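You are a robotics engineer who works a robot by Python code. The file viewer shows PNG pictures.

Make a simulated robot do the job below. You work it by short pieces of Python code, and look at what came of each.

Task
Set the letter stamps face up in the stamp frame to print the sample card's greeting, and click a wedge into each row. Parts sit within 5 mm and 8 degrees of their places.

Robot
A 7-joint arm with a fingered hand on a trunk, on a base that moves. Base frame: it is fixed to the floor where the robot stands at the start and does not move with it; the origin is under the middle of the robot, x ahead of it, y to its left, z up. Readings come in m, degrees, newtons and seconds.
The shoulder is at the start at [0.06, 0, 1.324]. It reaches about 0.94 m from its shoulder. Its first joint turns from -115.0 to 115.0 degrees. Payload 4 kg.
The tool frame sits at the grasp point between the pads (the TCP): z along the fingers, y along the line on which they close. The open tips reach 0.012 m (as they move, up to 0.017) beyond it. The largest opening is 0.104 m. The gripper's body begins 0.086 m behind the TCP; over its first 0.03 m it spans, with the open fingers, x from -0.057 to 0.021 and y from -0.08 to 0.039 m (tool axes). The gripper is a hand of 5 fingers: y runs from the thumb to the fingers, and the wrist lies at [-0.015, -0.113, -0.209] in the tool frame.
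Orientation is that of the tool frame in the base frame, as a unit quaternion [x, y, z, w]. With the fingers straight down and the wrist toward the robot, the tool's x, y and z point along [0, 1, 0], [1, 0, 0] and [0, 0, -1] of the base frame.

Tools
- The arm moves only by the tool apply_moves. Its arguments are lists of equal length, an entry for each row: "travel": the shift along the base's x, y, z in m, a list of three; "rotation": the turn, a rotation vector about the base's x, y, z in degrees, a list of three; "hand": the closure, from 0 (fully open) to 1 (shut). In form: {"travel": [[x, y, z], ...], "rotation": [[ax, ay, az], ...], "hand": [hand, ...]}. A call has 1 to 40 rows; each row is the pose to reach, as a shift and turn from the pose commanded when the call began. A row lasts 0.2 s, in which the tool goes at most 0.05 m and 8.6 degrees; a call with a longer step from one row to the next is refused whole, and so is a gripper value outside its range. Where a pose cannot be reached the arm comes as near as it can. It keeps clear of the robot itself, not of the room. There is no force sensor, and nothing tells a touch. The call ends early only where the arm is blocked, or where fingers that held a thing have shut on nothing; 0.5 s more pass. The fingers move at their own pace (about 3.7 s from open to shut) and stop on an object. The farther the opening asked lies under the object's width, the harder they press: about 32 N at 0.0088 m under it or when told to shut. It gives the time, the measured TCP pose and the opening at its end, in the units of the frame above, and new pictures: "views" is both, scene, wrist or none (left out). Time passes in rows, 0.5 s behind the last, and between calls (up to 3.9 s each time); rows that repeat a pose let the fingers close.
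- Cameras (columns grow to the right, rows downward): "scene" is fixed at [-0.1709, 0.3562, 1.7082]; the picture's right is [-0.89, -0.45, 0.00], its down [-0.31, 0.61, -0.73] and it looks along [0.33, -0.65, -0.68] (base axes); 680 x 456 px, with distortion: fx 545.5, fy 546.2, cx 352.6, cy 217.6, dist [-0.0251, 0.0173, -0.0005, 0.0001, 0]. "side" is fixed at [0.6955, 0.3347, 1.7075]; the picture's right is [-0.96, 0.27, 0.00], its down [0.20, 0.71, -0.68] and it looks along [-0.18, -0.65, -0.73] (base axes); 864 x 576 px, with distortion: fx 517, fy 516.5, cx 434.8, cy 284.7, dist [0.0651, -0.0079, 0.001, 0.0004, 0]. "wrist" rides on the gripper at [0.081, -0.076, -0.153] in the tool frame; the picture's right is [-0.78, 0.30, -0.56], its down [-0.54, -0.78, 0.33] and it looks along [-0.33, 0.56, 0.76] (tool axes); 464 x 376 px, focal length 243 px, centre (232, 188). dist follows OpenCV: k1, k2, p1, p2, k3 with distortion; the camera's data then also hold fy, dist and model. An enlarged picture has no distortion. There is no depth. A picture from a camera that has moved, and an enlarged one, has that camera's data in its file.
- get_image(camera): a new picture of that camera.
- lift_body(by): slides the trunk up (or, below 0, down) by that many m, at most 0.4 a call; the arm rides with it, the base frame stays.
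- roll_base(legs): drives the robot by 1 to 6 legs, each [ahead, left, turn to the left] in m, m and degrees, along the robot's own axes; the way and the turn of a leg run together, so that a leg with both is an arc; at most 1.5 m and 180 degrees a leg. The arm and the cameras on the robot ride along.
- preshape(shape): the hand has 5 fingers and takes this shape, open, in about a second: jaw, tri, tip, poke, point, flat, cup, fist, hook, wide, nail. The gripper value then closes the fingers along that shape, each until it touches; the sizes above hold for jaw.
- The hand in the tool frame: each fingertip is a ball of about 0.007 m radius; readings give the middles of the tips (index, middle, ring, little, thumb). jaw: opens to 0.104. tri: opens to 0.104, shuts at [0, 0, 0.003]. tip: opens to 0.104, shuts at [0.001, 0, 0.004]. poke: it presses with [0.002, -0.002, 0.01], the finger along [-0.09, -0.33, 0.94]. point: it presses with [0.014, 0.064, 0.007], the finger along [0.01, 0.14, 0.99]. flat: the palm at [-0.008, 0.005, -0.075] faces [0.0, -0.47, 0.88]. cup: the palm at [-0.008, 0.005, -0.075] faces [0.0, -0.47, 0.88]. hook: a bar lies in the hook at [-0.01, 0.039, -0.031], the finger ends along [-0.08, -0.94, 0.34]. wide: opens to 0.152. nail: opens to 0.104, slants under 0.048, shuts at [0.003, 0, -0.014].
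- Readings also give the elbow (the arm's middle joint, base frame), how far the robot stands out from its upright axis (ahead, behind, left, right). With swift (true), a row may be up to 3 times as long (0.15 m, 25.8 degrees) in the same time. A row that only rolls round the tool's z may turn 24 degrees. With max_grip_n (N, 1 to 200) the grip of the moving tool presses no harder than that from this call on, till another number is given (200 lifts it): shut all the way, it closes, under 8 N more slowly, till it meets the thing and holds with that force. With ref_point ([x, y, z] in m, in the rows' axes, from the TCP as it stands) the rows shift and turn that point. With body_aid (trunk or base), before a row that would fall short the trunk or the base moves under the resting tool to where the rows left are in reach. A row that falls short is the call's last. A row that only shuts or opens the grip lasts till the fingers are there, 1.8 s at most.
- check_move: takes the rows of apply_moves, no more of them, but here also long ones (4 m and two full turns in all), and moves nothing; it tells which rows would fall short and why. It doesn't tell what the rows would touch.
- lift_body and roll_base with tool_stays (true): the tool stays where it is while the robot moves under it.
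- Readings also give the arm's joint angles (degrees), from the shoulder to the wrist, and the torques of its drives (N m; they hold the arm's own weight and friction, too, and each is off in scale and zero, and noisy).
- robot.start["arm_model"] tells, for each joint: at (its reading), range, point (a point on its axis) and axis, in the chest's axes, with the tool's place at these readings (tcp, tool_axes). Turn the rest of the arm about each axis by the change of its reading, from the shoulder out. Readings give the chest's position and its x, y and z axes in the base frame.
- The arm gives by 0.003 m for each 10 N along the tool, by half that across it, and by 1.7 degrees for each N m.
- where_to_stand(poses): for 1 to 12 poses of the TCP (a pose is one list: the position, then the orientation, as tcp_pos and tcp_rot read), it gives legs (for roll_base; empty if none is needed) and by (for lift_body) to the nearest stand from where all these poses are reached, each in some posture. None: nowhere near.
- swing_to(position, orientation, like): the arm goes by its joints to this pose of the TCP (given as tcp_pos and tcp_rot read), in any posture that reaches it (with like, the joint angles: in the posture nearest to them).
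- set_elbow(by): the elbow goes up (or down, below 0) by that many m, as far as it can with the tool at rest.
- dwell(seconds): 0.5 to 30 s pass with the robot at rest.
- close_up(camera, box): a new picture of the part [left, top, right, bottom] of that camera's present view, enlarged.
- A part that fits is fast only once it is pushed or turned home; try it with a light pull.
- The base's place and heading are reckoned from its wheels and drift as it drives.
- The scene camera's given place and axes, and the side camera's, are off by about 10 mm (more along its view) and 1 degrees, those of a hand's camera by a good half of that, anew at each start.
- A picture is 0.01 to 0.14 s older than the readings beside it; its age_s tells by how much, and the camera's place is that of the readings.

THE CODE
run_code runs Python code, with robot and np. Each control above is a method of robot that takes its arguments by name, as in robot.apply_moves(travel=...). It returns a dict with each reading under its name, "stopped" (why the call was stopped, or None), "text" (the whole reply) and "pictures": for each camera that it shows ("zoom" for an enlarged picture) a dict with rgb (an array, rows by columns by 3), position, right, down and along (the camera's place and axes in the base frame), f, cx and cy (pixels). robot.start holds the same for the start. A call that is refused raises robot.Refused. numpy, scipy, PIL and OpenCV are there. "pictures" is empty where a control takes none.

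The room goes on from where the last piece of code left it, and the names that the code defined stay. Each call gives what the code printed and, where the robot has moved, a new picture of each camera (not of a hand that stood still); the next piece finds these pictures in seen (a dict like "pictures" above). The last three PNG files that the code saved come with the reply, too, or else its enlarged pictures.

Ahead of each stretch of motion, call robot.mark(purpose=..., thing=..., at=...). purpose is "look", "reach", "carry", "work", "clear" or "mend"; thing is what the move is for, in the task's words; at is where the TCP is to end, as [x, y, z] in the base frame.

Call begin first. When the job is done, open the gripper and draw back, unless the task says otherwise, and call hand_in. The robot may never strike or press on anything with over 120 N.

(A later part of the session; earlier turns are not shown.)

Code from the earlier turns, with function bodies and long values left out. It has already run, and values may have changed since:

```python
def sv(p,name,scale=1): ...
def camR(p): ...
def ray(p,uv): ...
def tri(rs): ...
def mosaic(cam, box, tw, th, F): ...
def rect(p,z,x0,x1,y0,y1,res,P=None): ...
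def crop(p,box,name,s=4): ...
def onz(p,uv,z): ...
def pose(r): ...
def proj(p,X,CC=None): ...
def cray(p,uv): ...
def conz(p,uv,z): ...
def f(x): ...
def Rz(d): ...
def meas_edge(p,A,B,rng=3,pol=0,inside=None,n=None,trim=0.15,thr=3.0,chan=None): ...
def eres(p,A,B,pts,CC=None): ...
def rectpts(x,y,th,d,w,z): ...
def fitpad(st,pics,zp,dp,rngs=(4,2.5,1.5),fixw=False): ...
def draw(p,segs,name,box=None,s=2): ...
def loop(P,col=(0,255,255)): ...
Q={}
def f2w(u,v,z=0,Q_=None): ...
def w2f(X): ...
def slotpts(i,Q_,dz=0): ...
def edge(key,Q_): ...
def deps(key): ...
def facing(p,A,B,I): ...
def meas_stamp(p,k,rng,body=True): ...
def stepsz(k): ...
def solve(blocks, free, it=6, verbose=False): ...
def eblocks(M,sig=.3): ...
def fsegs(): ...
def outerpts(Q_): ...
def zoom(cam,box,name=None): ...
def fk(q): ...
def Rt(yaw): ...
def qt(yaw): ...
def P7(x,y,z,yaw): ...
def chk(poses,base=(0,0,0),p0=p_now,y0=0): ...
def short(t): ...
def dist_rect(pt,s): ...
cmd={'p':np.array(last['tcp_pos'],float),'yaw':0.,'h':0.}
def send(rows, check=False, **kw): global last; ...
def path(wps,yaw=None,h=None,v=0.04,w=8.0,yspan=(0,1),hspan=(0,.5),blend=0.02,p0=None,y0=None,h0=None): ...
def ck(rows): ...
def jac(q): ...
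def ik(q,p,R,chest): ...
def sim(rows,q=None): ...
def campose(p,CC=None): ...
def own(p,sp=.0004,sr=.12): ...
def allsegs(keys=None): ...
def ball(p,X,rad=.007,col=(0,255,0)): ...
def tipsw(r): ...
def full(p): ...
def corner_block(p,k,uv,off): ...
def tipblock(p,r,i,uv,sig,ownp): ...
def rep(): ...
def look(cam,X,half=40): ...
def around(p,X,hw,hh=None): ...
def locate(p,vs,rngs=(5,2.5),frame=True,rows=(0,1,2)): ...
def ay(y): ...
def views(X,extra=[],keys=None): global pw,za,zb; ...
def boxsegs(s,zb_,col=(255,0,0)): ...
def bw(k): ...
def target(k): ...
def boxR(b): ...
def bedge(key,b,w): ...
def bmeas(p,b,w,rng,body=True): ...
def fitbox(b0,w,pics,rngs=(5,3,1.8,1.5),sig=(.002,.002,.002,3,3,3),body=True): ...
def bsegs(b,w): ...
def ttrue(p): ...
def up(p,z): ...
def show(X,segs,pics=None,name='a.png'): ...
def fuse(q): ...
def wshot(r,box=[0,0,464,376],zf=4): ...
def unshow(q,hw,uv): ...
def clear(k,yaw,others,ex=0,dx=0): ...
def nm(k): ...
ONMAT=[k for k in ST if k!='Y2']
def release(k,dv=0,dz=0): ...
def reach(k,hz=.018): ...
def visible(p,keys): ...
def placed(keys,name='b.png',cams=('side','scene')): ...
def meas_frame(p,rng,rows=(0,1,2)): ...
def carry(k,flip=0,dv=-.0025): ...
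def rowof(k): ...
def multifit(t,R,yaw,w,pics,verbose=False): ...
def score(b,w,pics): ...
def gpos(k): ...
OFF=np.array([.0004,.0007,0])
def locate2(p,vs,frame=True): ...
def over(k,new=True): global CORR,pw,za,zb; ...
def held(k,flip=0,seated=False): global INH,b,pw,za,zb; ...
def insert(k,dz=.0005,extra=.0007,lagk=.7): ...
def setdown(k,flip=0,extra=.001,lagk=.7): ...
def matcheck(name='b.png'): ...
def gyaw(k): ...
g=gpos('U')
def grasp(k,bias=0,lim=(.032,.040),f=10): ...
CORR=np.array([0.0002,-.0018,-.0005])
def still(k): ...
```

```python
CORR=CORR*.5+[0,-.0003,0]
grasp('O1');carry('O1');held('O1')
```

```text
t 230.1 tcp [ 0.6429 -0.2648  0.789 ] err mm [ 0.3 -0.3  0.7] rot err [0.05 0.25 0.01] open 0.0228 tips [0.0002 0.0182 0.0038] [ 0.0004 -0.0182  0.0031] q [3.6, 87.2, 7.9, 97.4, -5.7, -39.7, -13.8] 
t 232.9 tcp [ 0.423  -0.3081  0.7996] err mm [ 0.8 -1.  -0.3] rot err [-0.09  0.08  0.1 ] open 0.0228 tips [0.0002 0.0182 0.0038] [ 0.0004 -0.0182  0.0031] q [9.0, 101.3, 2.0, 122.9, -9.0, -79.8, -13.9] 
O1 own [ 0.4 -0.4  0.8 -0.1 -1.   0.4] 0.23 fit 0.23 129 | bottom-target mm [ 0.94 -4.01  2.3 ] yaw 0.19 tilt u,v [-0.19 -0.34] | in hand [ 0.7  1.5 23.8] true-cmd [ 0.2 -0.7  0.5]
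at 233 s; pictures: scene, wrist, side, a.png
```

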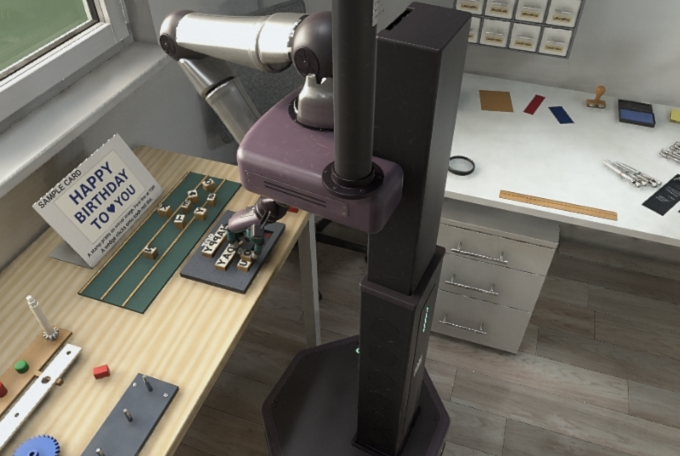

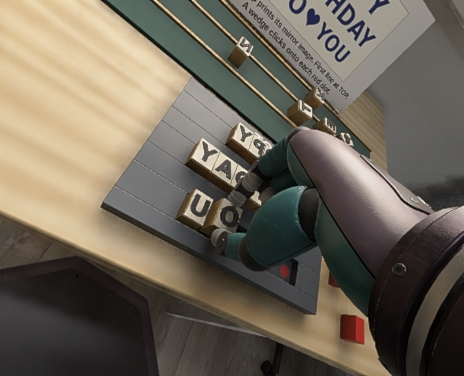

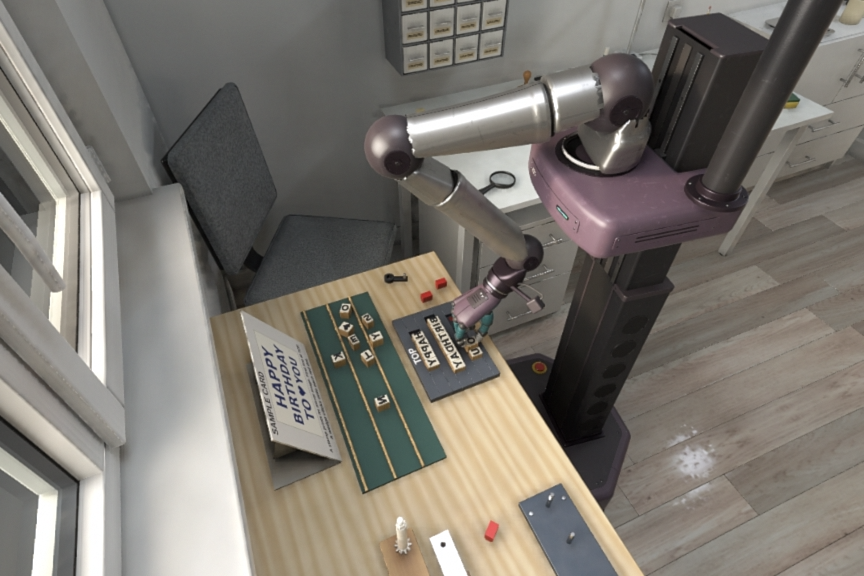

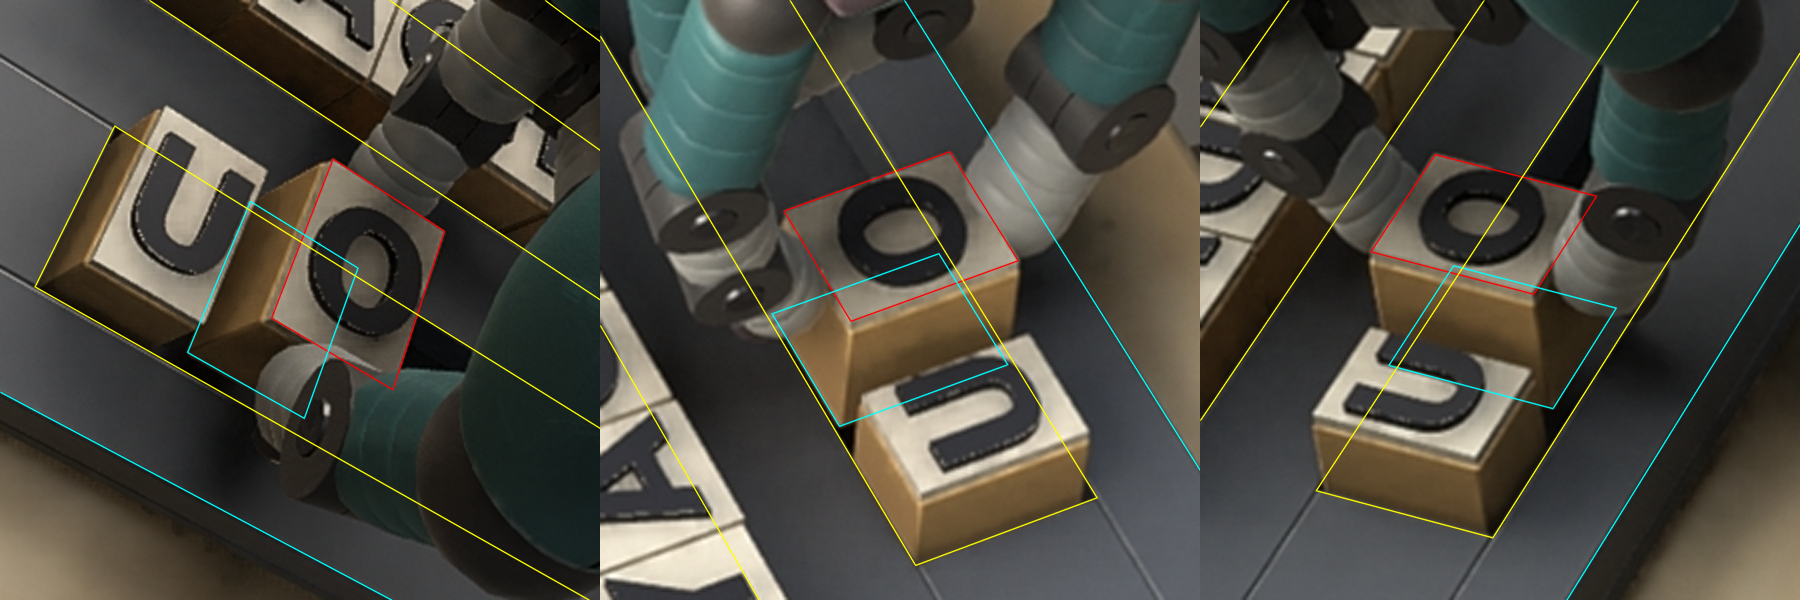

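```python
setdown('O1',extra=.0008);still('Y3');reach('Y3');over('Y3');placed(['A2','D']+rowof('U'))
```

```text
t 234.5 tcp [ 0.4207 -0.3022  0.7895] err mm [-0.   0.4  0.7] rot err [-0.1   0.24 -0.28] open 0.0231 tips [0.0002 0.0182 0.0038] [ 0.0004 -0.0182  0.0031] q [8.7, 103.2, 2.9, 121.2, -7.9, -79.8, -14.2] 
O1 own [-0.6 -0.5  0.9  1.6 -0.1  1.7] 0.25 fit 0.22 95 | bottom-target mm [-0.47 -0.08 -7.91] yaw -0.11 tilt u,v [-0.84  0.03] | in hand [ 0.2  1.4 23.9] true-cmd [-0.2 -1.1  1.5]
t 236.0 tcp [ 0.4205 -0.3018  0.7893] err mm [-0.2  0.8  0.5] rot err [ 0.06  0.25 -0.28] open 0.0322 tips [-0.0001  0.0232  0.0037] [-0.0005 -0.0235  0.0028] q [8.7, 103.2, 2.9, 121.1, -7.9, -79.8, -14.2] 
Y3 still? 0.35 0.1 0.12 117
t 238.6 tcp [ 0.6209 -0.3839  0.8081] err mm [-0.9  0.2  1.2] rot err [ 0.16  0.01 -0.01] open 0.0323 tips [-0.0001  0.0232  0.0037] [-0.0005 -0.0235  0.0028] q [14.9, 84.1, -1.1, 102.1, -23.4, -43.2, -2.2] 
Y3 sees ['K', 'N', 'T1', 'Y3'] e 0.46 own [-0.5 -0.7 -0.4  1.1 -0.8 -1. ] true-cmd [-0.6 -0.4  0.7]
  A2 off mm [-0.2  0.7  0.1] yaw -0.0 tilt [ 0.5 -0. ] 0.2 72
  D off mm [-0.   0.8  0. ] yaw 0.1 tilt [ 0.3 -0. ] 0.09 60
  U off mm [0.5 0.3 0.1] yaw -0.1 tilt [0.2 0.1] 0.13 61
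  O1 off mm [-0.5  0.2  0.1] yaw 0.1 tilt [-0.2 -0. ] 0.2 68
at 239 s; pictures: scene, wrist, side, a.png, b.png
```

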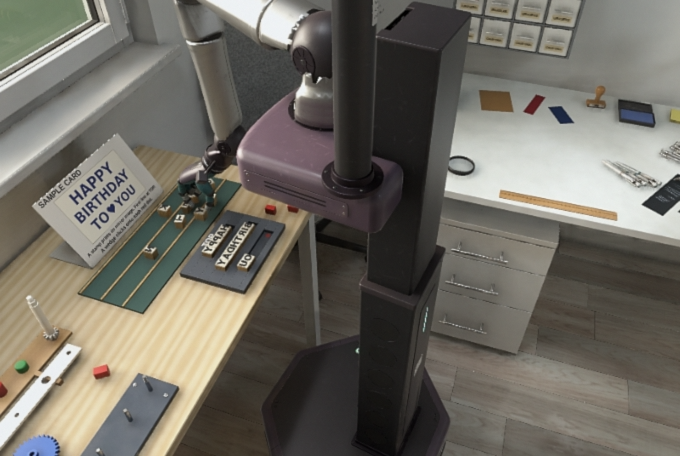

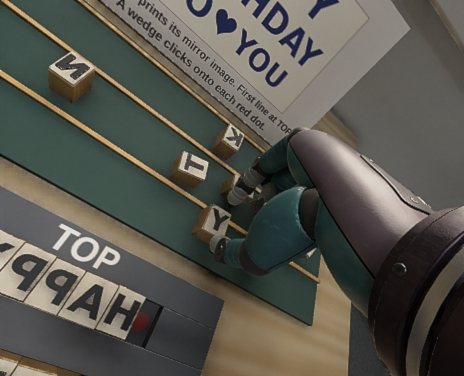

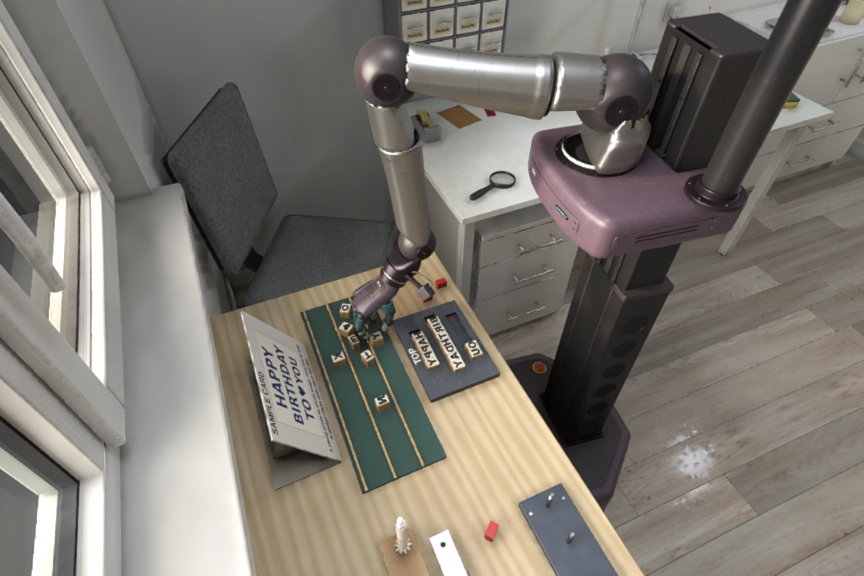

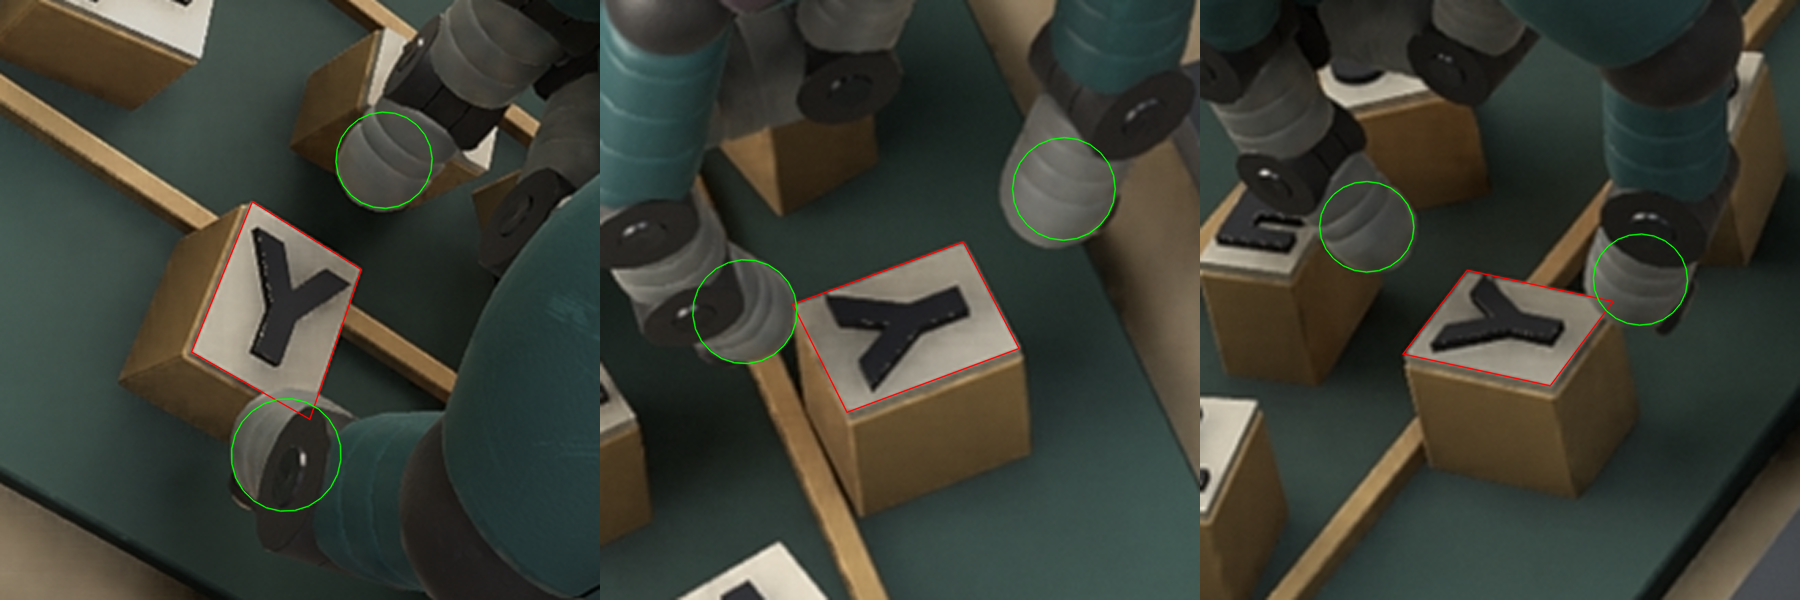

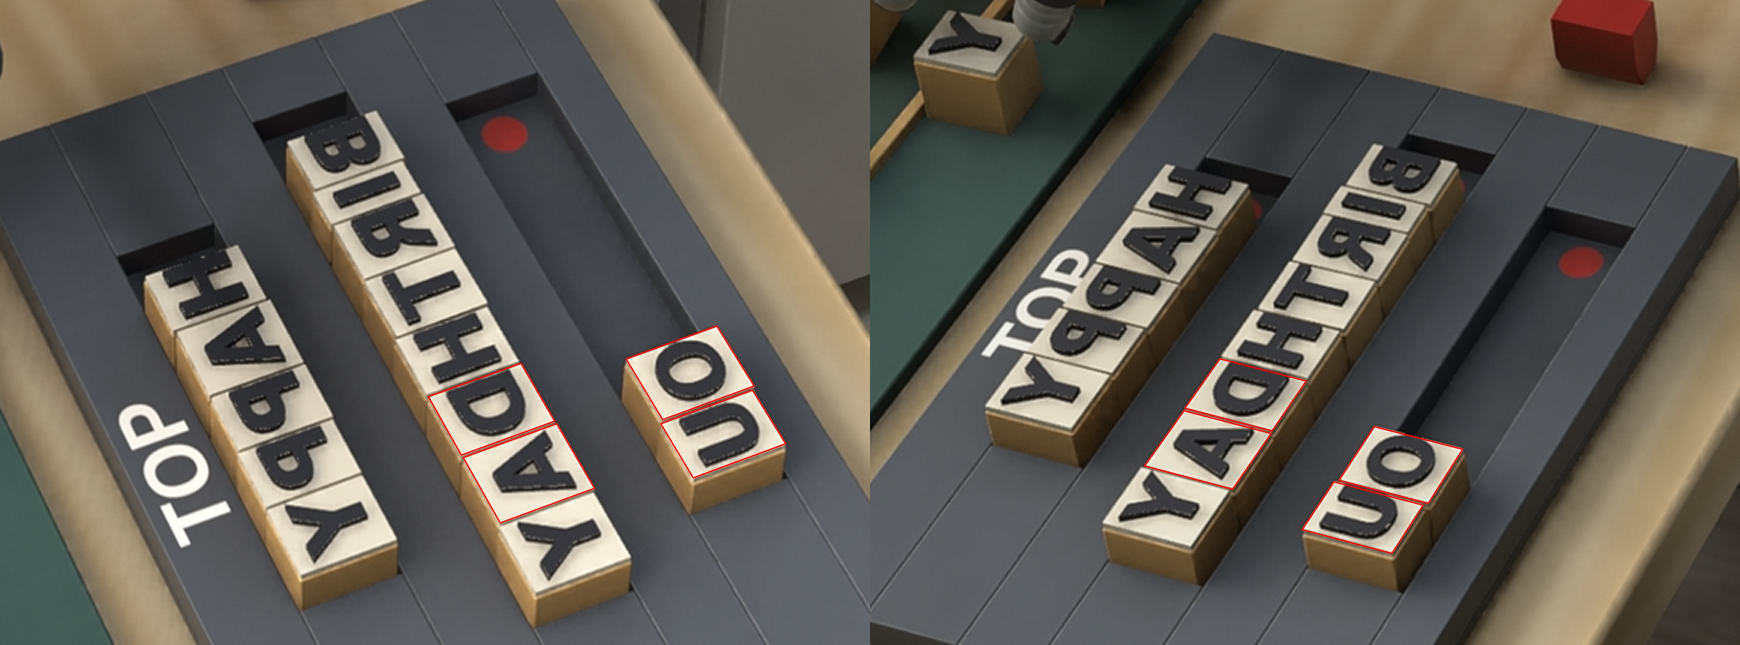

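```python
CORR=np.array([0,-.0004,.0005])
grasp('Y3');carry('Y3');held('Y3')
```

```text
t 241.3 tcp [ 0.6208 -0.3844  0.7906] err mm [-1.  -0.7  2.2] rot err [ 0.07  0.09 -0.17] open 0.023 tips [-0.0003  0.0166  0.0038] [-0.0003 -0.0188  0.0016] q [14.8, 87.1, -1.0, 99.3, -23.1, -43.5, -2.4] 
t 244.0 tcp [ 0.4246 -0.328   0.8019] err mm [-0.5 -0.6  2. ] rot err [ 0.17 -0.15  0.18] open 0.023 tips [-0.0003  0.0166  0.0038] [-0.0003 -0.0188  0.0016] q [12.6, 100.5, -0.6, 122.7, -13.2, -78.8, -13.9] 
Y3 own [-0.3 -0.   0.1  1.7 -0.7  1. ] 0.26 fit 0.21 137 | bottom-target mm [-0.44 -2.75  3.86] yaw 0.76 tilt u,v [0.27 0.33] | in hand [ 0.7  0.2 23.3] true-cmd [-0.1 -0.4  1.5]
at 244 s; pictures: scene, wrist, side, a.png
```

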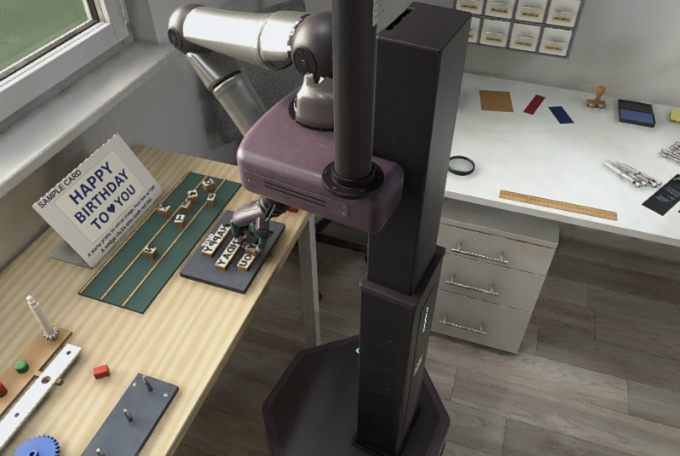

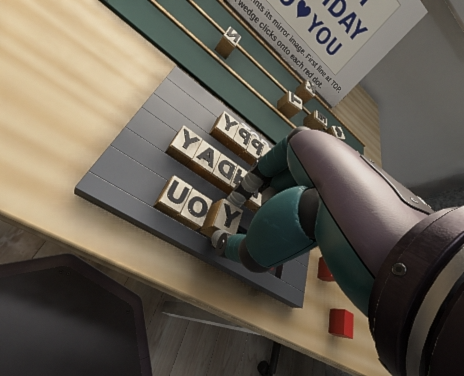

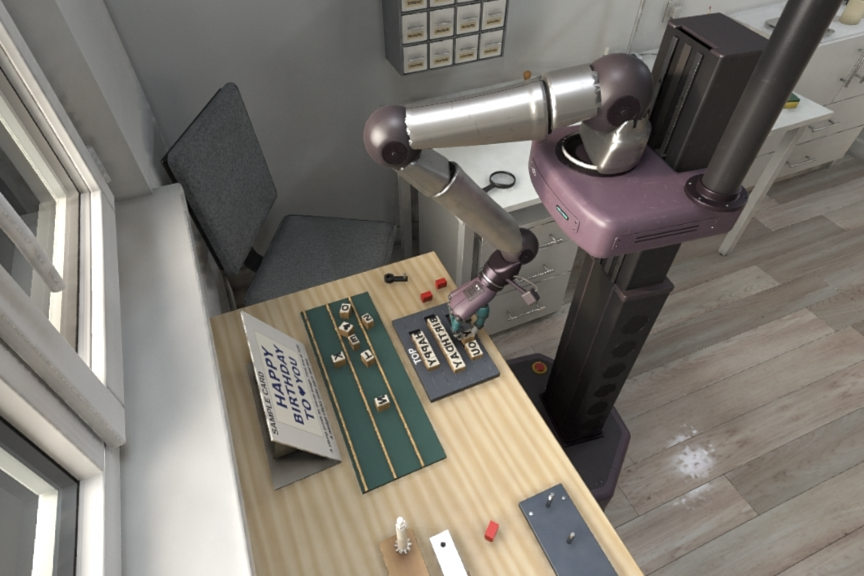

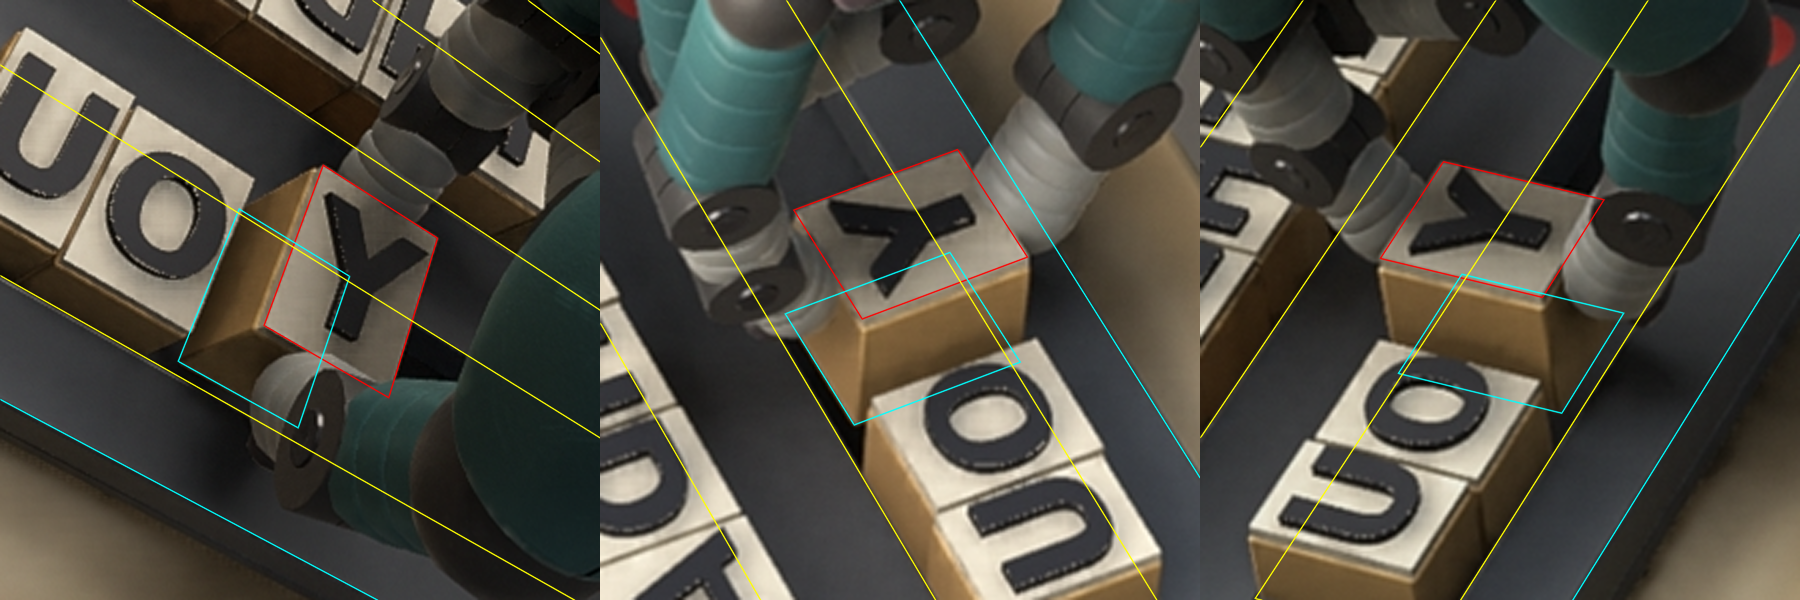

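```python
setdown('Y3',extra=.0011);still('HE');still('E')
print([(d,clear('HE',gyaw('HE'),['E','O2','S','K'],ex=.0025,dx=d)) for d in (-.002,-.001,0,.001,.002)])
DX={'HE':max((-.002,.002),key=lambda d:clear('HE',gyaw('HE'),['E'],ex=.0025,dx=d)[0][0])}
def gpos(k): return np.r_[Q[k][:2],Q['G'][3]+.0228]-Rt(gyaw(k))@(OFF+[DX.get(k,0),0,0])
g=gpos('HE');print(DX,ck(path([up(cmd['p'],.826),up(g,.826),g-[0,0,.002]],yaw=gyaw('HE'),yspan=(.16,.88))))
reach('HE');over('HE');placed(['D','H2']+rowof('U'))
```

```text
t 245.4 tcp [ 0.4252 -0.325   0.7887] err mm [ 0.3 -1.5  1.5] rot err [ 0.    0.   -0.03] open 0.023 tips [-0.0003  0.0166  0.0038] [-0.0003 -0.0188  0.0016] q [12.5, 102.4, 0.4, 120.5, -11.9, -78.4, -14.0] 
Y3 own [-0.1 -0.5  0.1  1.3 -1.5  0.6] 0.25 fit 0.3 100 | bottom-target mm [ 0.25  0.36 -8.8 ] yaw -0.25 tilt u,v [0.27 0.43] | in hand [ 0.8  0.1 23.1] true-cmd [ 0.5 -1.1  1.3]
t 246.9 tcp [ 0.4254 -0.3247  0.7886] err mm [ 0.5 -1.2  1.4] rot err [ 0.09 -0.08 -0.03] open 0.0327 tips [0.0004 0.0231 0.0043] [-0.0003 -0.0242  0.0031] q [12.5, 102.4, 0.4, 120.5, -11.9, -78.4, -14.0] 
HE still? 0.13 0.0 0.13 97
E still? 0.17 -0.0 0.17 84
[(-0.002, [(3.4, 'E'), (24.5, 'O2')]), (-0.001, [(2.4, 'E'), (25.5, 'O2')]), (0, [(1.4, 'E'), (26.4, 'O2')]), (0.001, [(0.4, 'E'), (27.3, 'O2')]), (0.002, [(-0.6, 'E'), (28.3, 'O2')])]
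{'HE': -0.002} every row is in reach
t 252.1 tcp [ 0.6837 -0.4316  0.8066] err mm [ 1.6 -1.1 -0.3] rot err [ 0.06  0.15 -0.3 ] open 0.0328 tips [0.0004 0.0231 0.0043] [-0.0003 -0.0242  0.0031] q [4.0, 103.6, -36.7, 37.0, -123.0, -85.6, 8.1] 
HE sees ['O2', 'S', 'HE'] e 0.51 own [-0.4 -1.7  0.3  1.9  0.3  0.7] true-cmd [ 1.8 -3.   0.5]
  D off mm [-0.   0.7  0. ] yaw 0.1 tilt [ 0.3 -0. ] 0.09 59
  H2 off mm [0.2 0.9 0. ] yaw 0.3 tilt [0.2 0. ] 0.12 57
  U off mm [0.5 0.4 0.1] yaw -0.0 tilt [0.4 0.1] 0.15 60
  O1 off mm [-0.5  0.5  0.1] yaw -0.1 tilt [0.1 0.1] 0.2 66
  Y3 off mm [0.4 0.6 0.1] yaw -0.1 tilt [0.1 0.1] 0.23 68
at 252 s; pictures: scene, wrist, side, a.png, b.png
```

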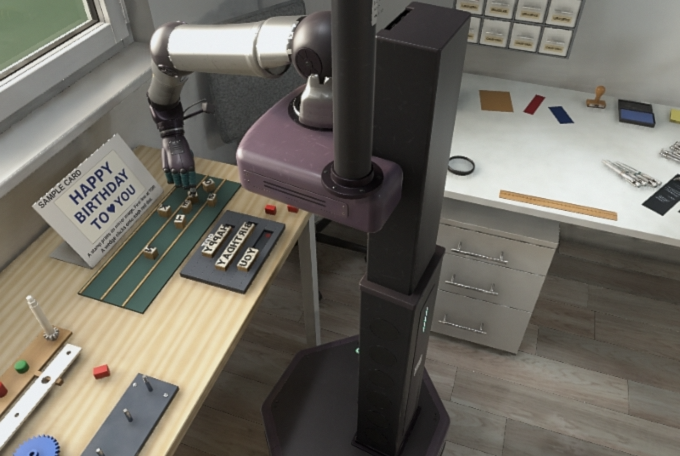

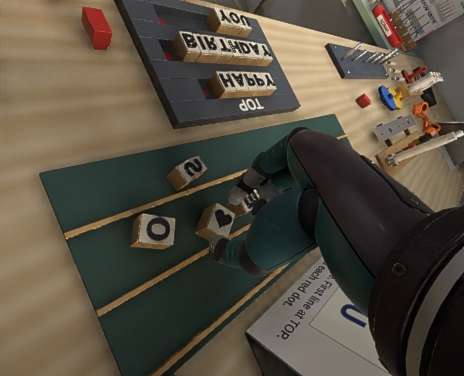

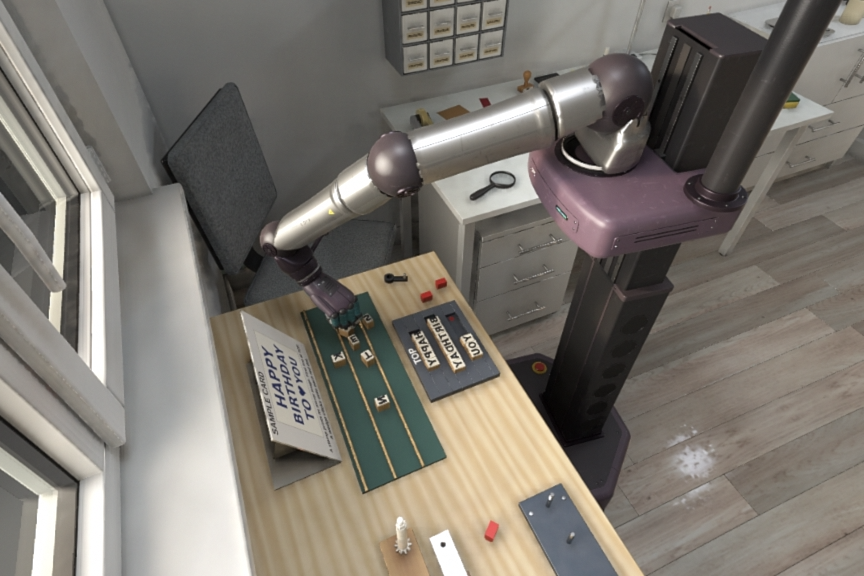

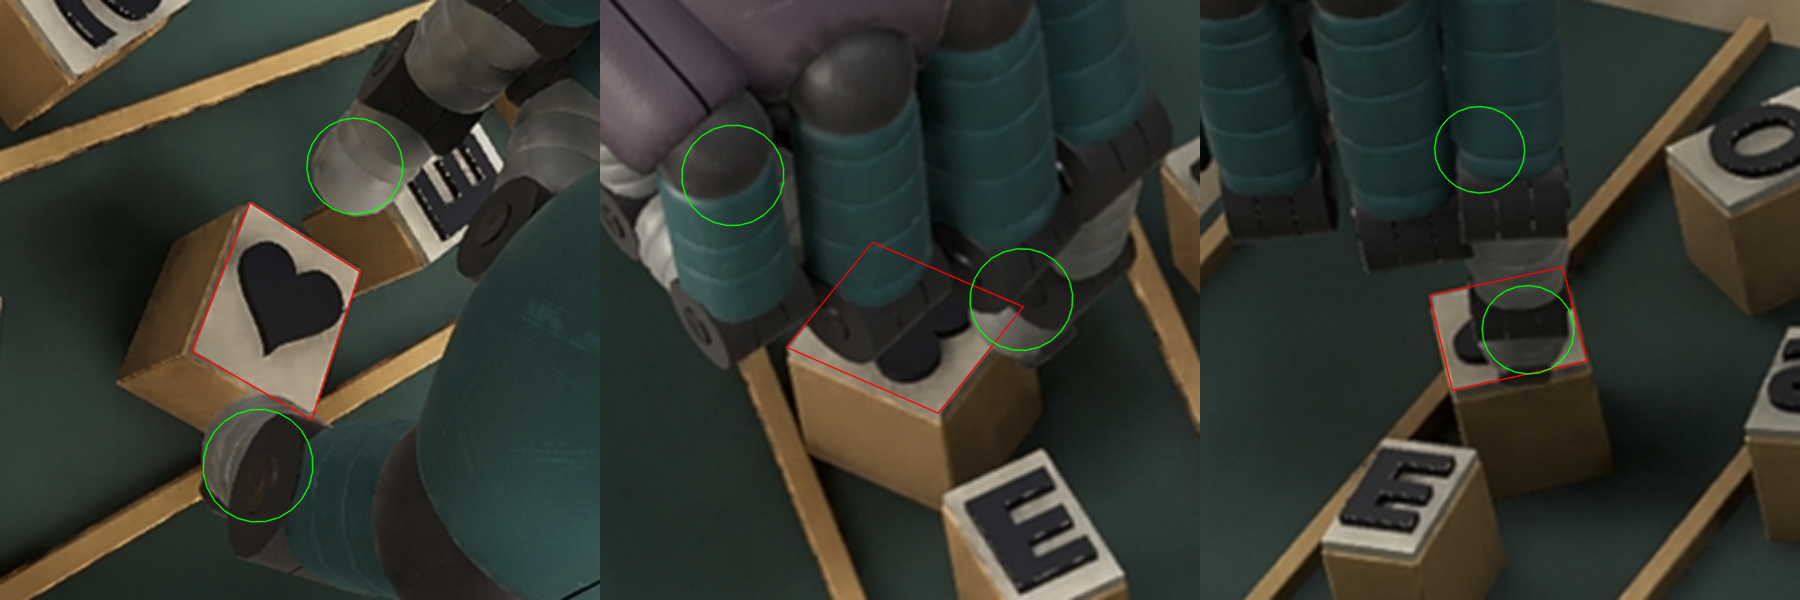

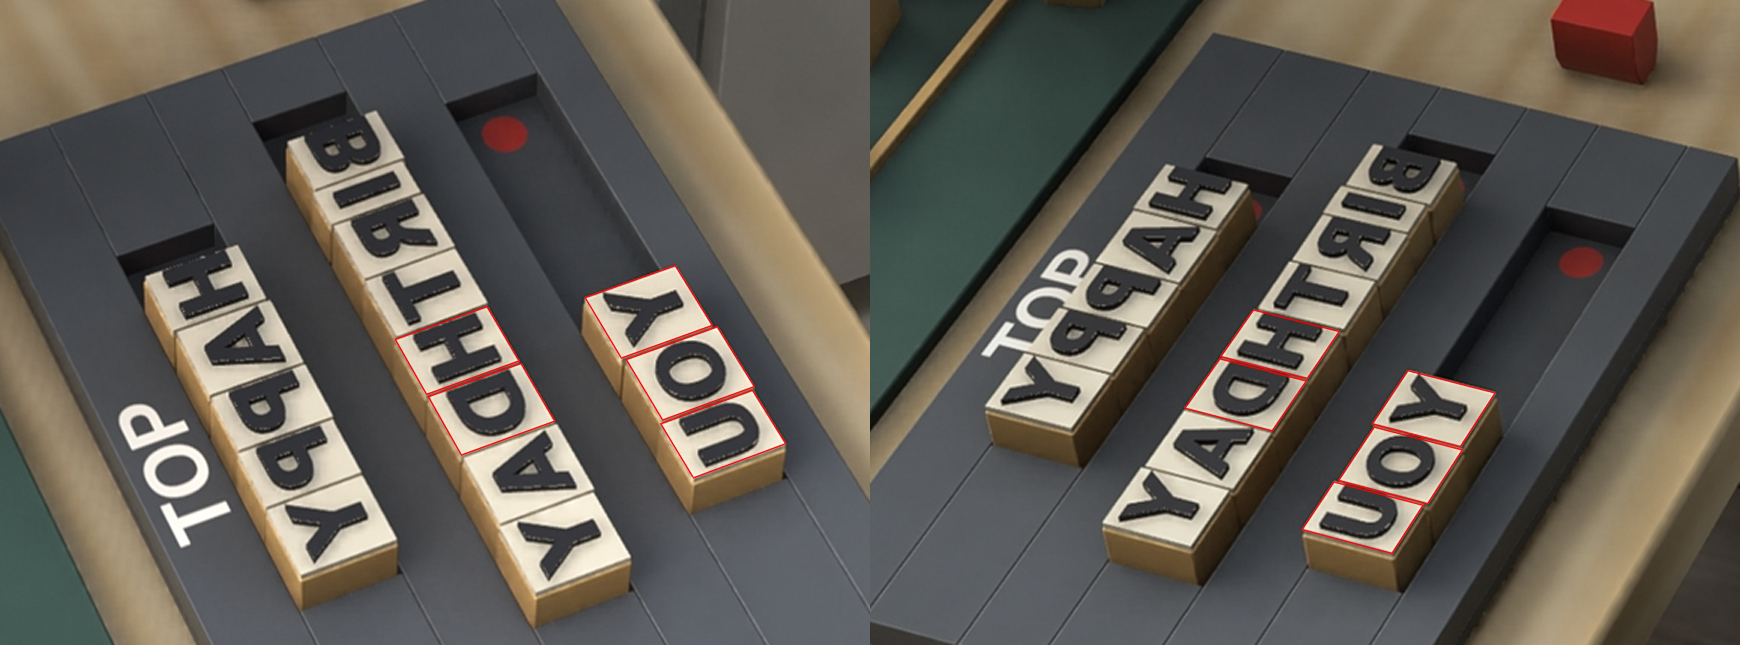

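```python
CORR=np.array([.0014,-.0021,.0003])
grasp('HE');HOLD=np.array([-.0013,.0006,.0228]);carry('HE',dv=-.003);held('HE')
```

```text
t 254.7 tcp [ 0.6808 -0.4292  0.7879] err mm [ 0.1 -0.8 -0.7] rot err [ 0.06  0.15 -0.3 ] open 0.0239 tips [0.001  0.0163 0.0039] [ 0.0006 -0.0191  0.0018] q [4.8, 106.4, -36.7, 33.8, -122.7, -85.0, 9.1] 
t 259.8 tcp [ 0.4281 -0.3487  0.8006] err mm [ 0.1 -1.   0.5] rot err [0.15 0.17 0.34] open 0.0239 tips [0.001  0.0163 0.0039] [ 0.0011 -0.0188  0.0014] q [16.1, 99.6, -3.2, 122.0, -17.3, -77.2, -13.6] 
HE own [-0.5 -0.6  0.2  1.6 -2.  -1. ] 0.25 fit 0.19 122 | bottom-target mm [-2.01 -5.14  4.64] yaw 0.21 tilt u,v [1.72 0.23] | in hand [-2.1 -0.2 21.8] true-cmd [-1.  -1.5  0.7]
at 260 s; pictures: scene, wrist, side, a.png
```

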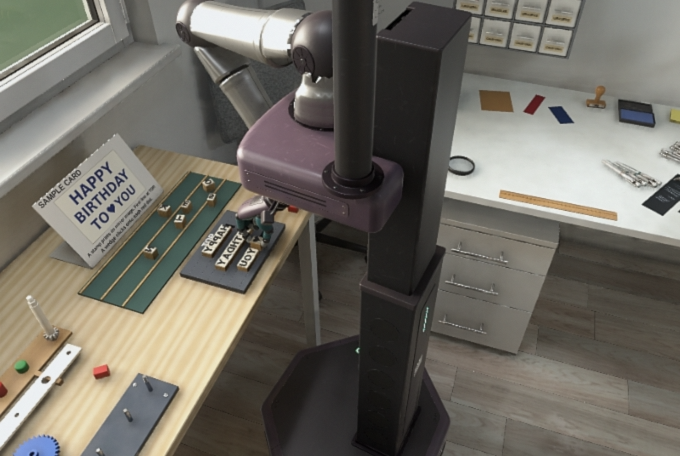

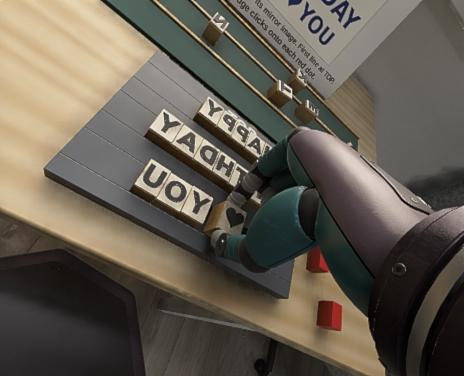

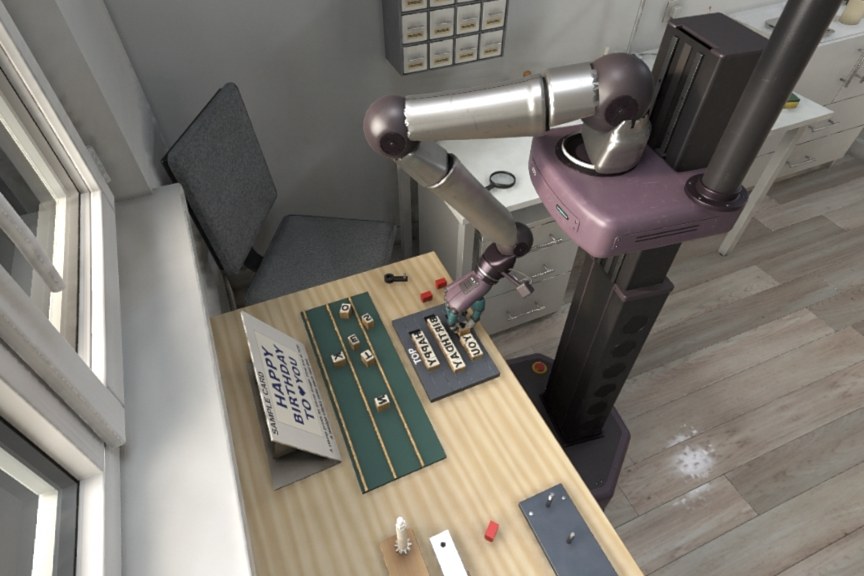

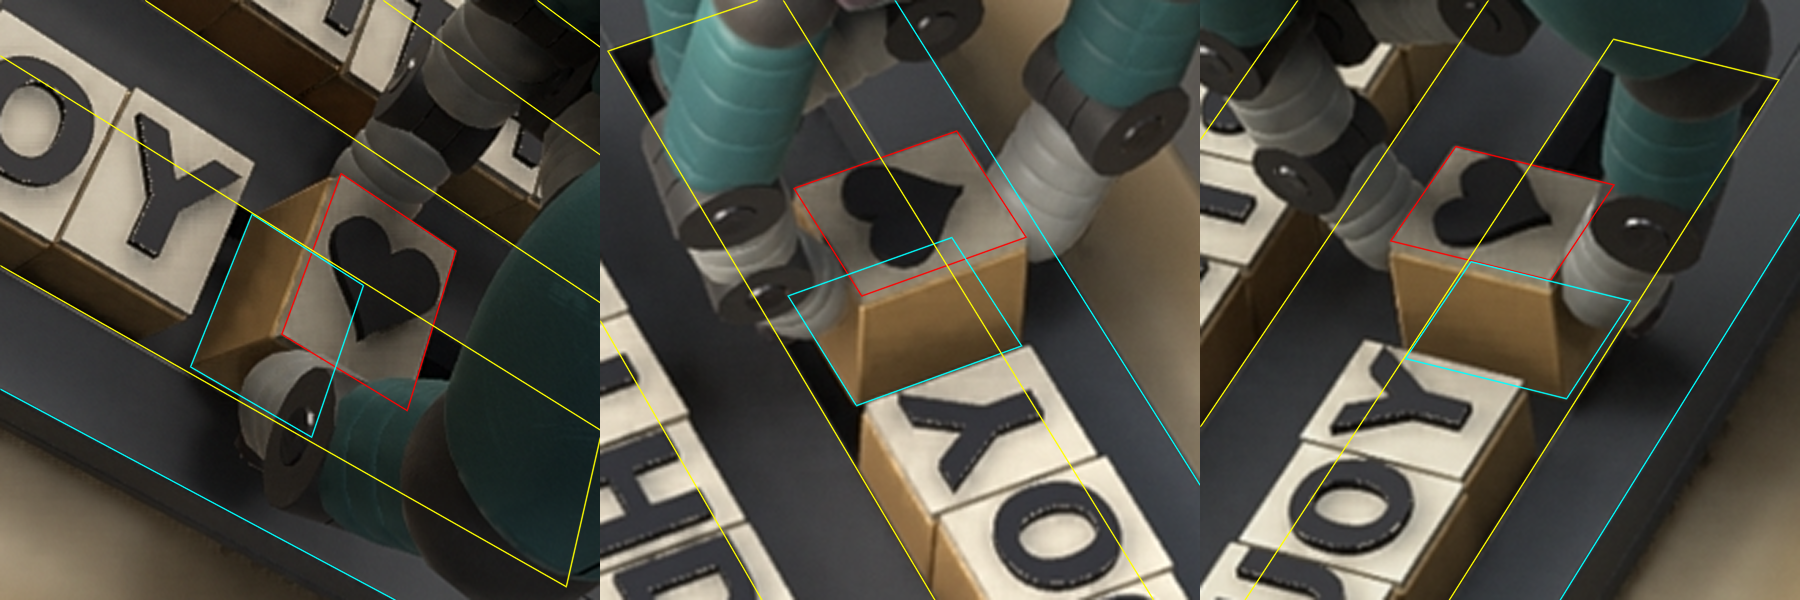

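```python
setdown('HE',extra=.0004,lagk=.55);HOLD=np.array([.0006,.0006,.0228]);still('O2');reach('O2');over('O2');placed(['H2','T2']+rowof('U'))
```

```text
t 261.5 tcp [ 0.4294 -0.3424  0.7877] err mm [ 0.9 -0.4  0.5] rot err [0.06 0.25 0.07] open 0.0239 tips [0.001  0.0163 0.0039] [ 0.0002 -0.0208  0.0018] q [15.6, 101.4, -1.8, 119.8, -15.7, -76.5, -14.0] 
HE own [-0.9 -0.9  0.1  2.6  0.6 -0.2] 0.29 fit 0.18 99 | bottom-target mm [ 0.39  0.84 -8.4 ] yaw 0.07 tilt u,v [1.64 0.33] | in hand [-2.2 -0.3 21.9] true-cmd [ 0.2 -0.8  0.6]
t 262.5 tcp [ 0.4287 -0.342   0.7882] err mm [ 0.2 -0.   1. ] rot err [0.08 0.09 0.07] open 0.0278 tips [0.     0.0205 0.0037] [-0.0003 -0.0232  0.0033] q [15.5, 101.4, -1.7, 119.8, -15.6, -76.6, -14.1] 
O2 still? 0.09 0.1 0.14 111
t 265.8 tcp [ 0.6749 -0.4864  0.807 ] err mm [-0.5 -0.1  0.1] rot err [ 0.22 -0.04 -0.05] open 0.0317 tips [0.0001 0.0227 0.0043] [-0.0003 -0.0232  0.0033] q [15.9, 93.2, -25.7, 63.8, -96.4, -63.0, 29.3] 
O2 sees ['K', 'T1', 'E', 'S', 'O2'] e 0.45 own [-0.9 -1.   0.2  3.2 -0.6  1.5] true-cmd [-0.8 -1.7 -0.5]
  H2 off mm [0.2 1.  0. ] yaw 0.3 tilt [ 0.3 -0. ] 0.13 58
  T2 off mm [-0.4  1.2  0. ] yaw 1.0 tilt [ 0.4 -0. ] 0.08 62
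  U off mm [0.5 0.4 0.1] yaw -0.0 tilt [0.4 0. ] 0.14 60
  O1 off mm [-0.5  0.5  0.1] yaw -0.1 tilt [0.2 0.1] 0.19 66
  Y3 off mm [0.4 0.9 0.1] yaw -0.2 tilt [0.4 0.1] 0.17 68
  HE off mm [0.5 1.1 0.1] yaw -0.1 tilt [ 0.5 -0. ] 0.14 66
at 266 s; pictures: scene, wrist, side, a.png, b.png
```

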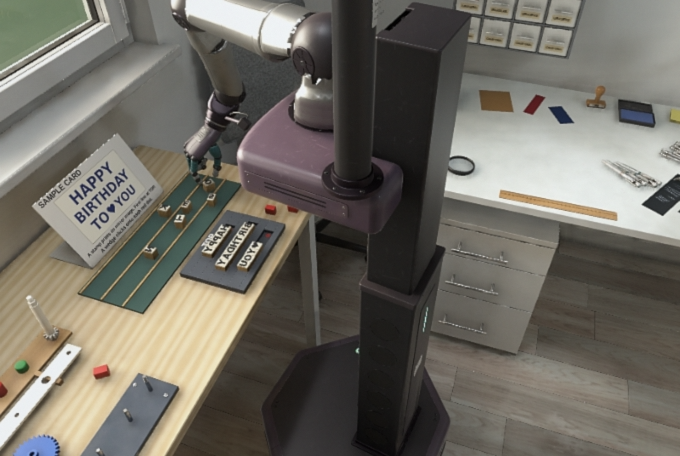

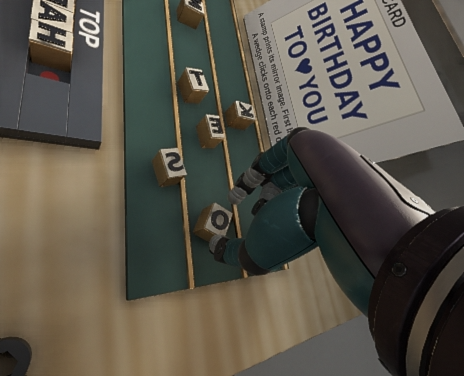

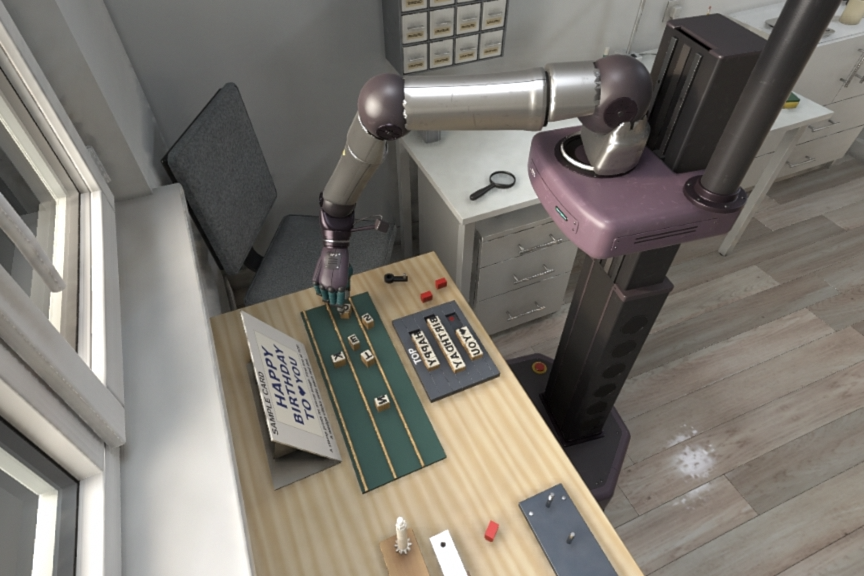

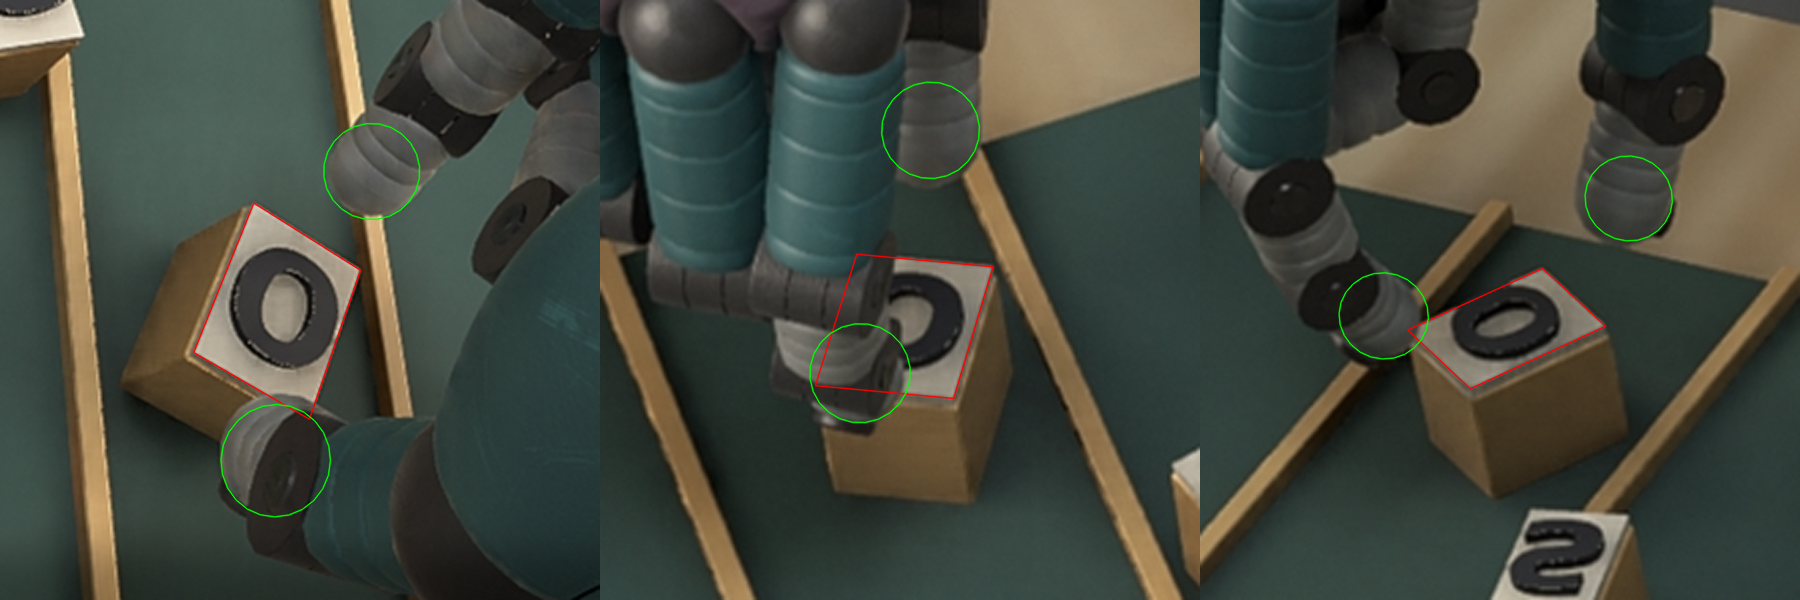

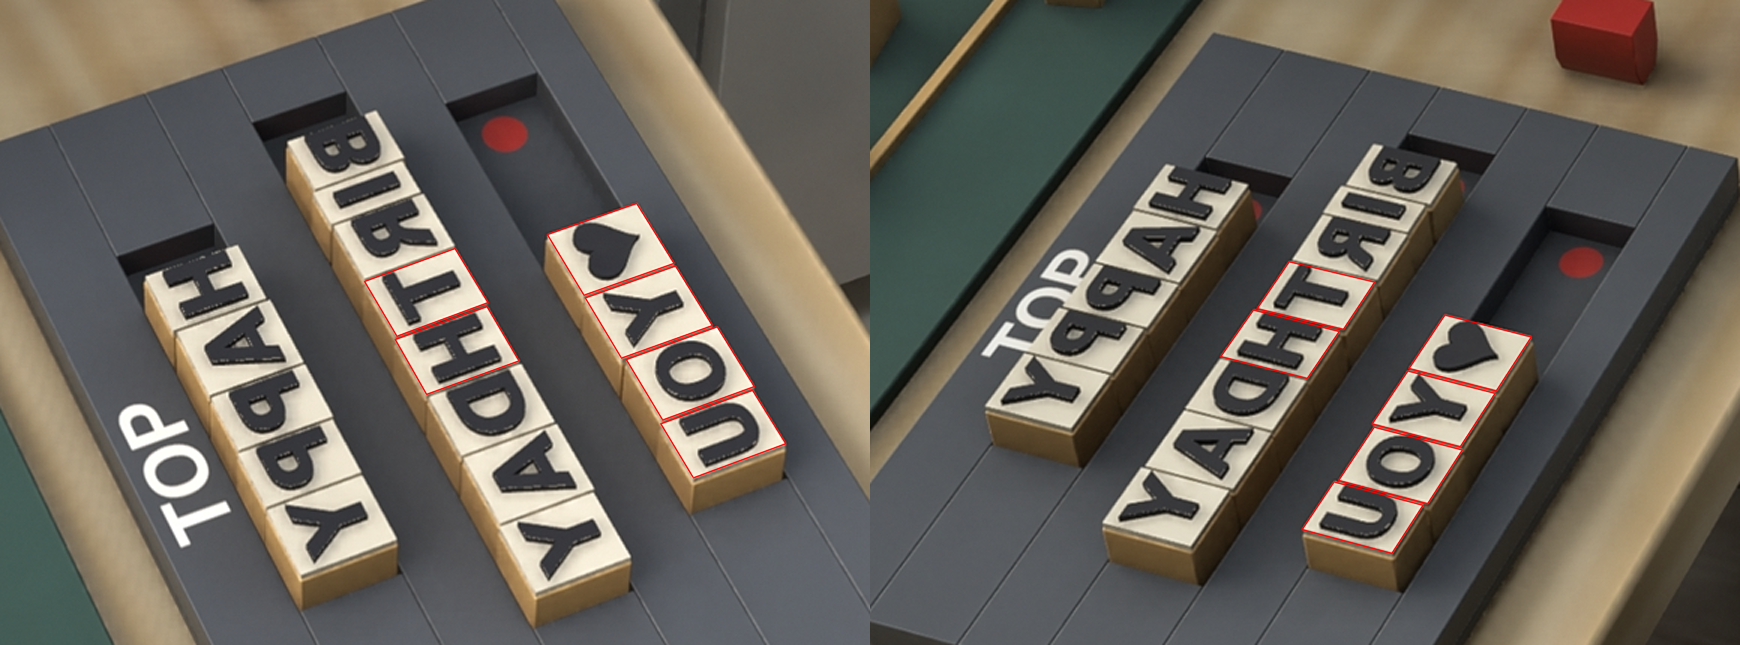

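```python
CORR=np.array([-.0004,-.0015,-.0002])
grasp('O2');carry('O2');held('O2')
```

```text
t 268.3 tcp [ 0.6769 -0.4855  0.7889] err mm [ 1.1 -0.7 -0.2] rot err [ 0.22 -0.04 -0.05] open 0.0227 tips [0.0006 0.0168 0.0036] [-0.0002 -0.019   0.0033] q [16.3, 95.9, -25.4, 60.8, -96.1, -62.4, 29.8] 
t 271.9 tcp [ 0.4322 -0.3715  0.8029] err mm [ 0.9 -1.   2.8] rot err [0.32 0.02 0.27] open 0.0227 tips [0.0006 0.0168 0.0036] [-0.0002 -0.019   0.0033] q [19.6, 97.7, -5.7, 121.6, -21.6, -75.3, -13.1] 
O2 own [-0.7  0.1 -0.   0.8  2.1 -1.1] 0.33 fit 0.18 140 | bottom-target mm [-0.03 -2.76  4.32] yaw 0.76 tilt u,v [ 0.93 -0.1 ] | in hand [ 0.8  0.5 23.5] true-cmd [ 0.2 -0.5  2. ]
at 272 s; pictures: scene, wrist, side, a.png
```

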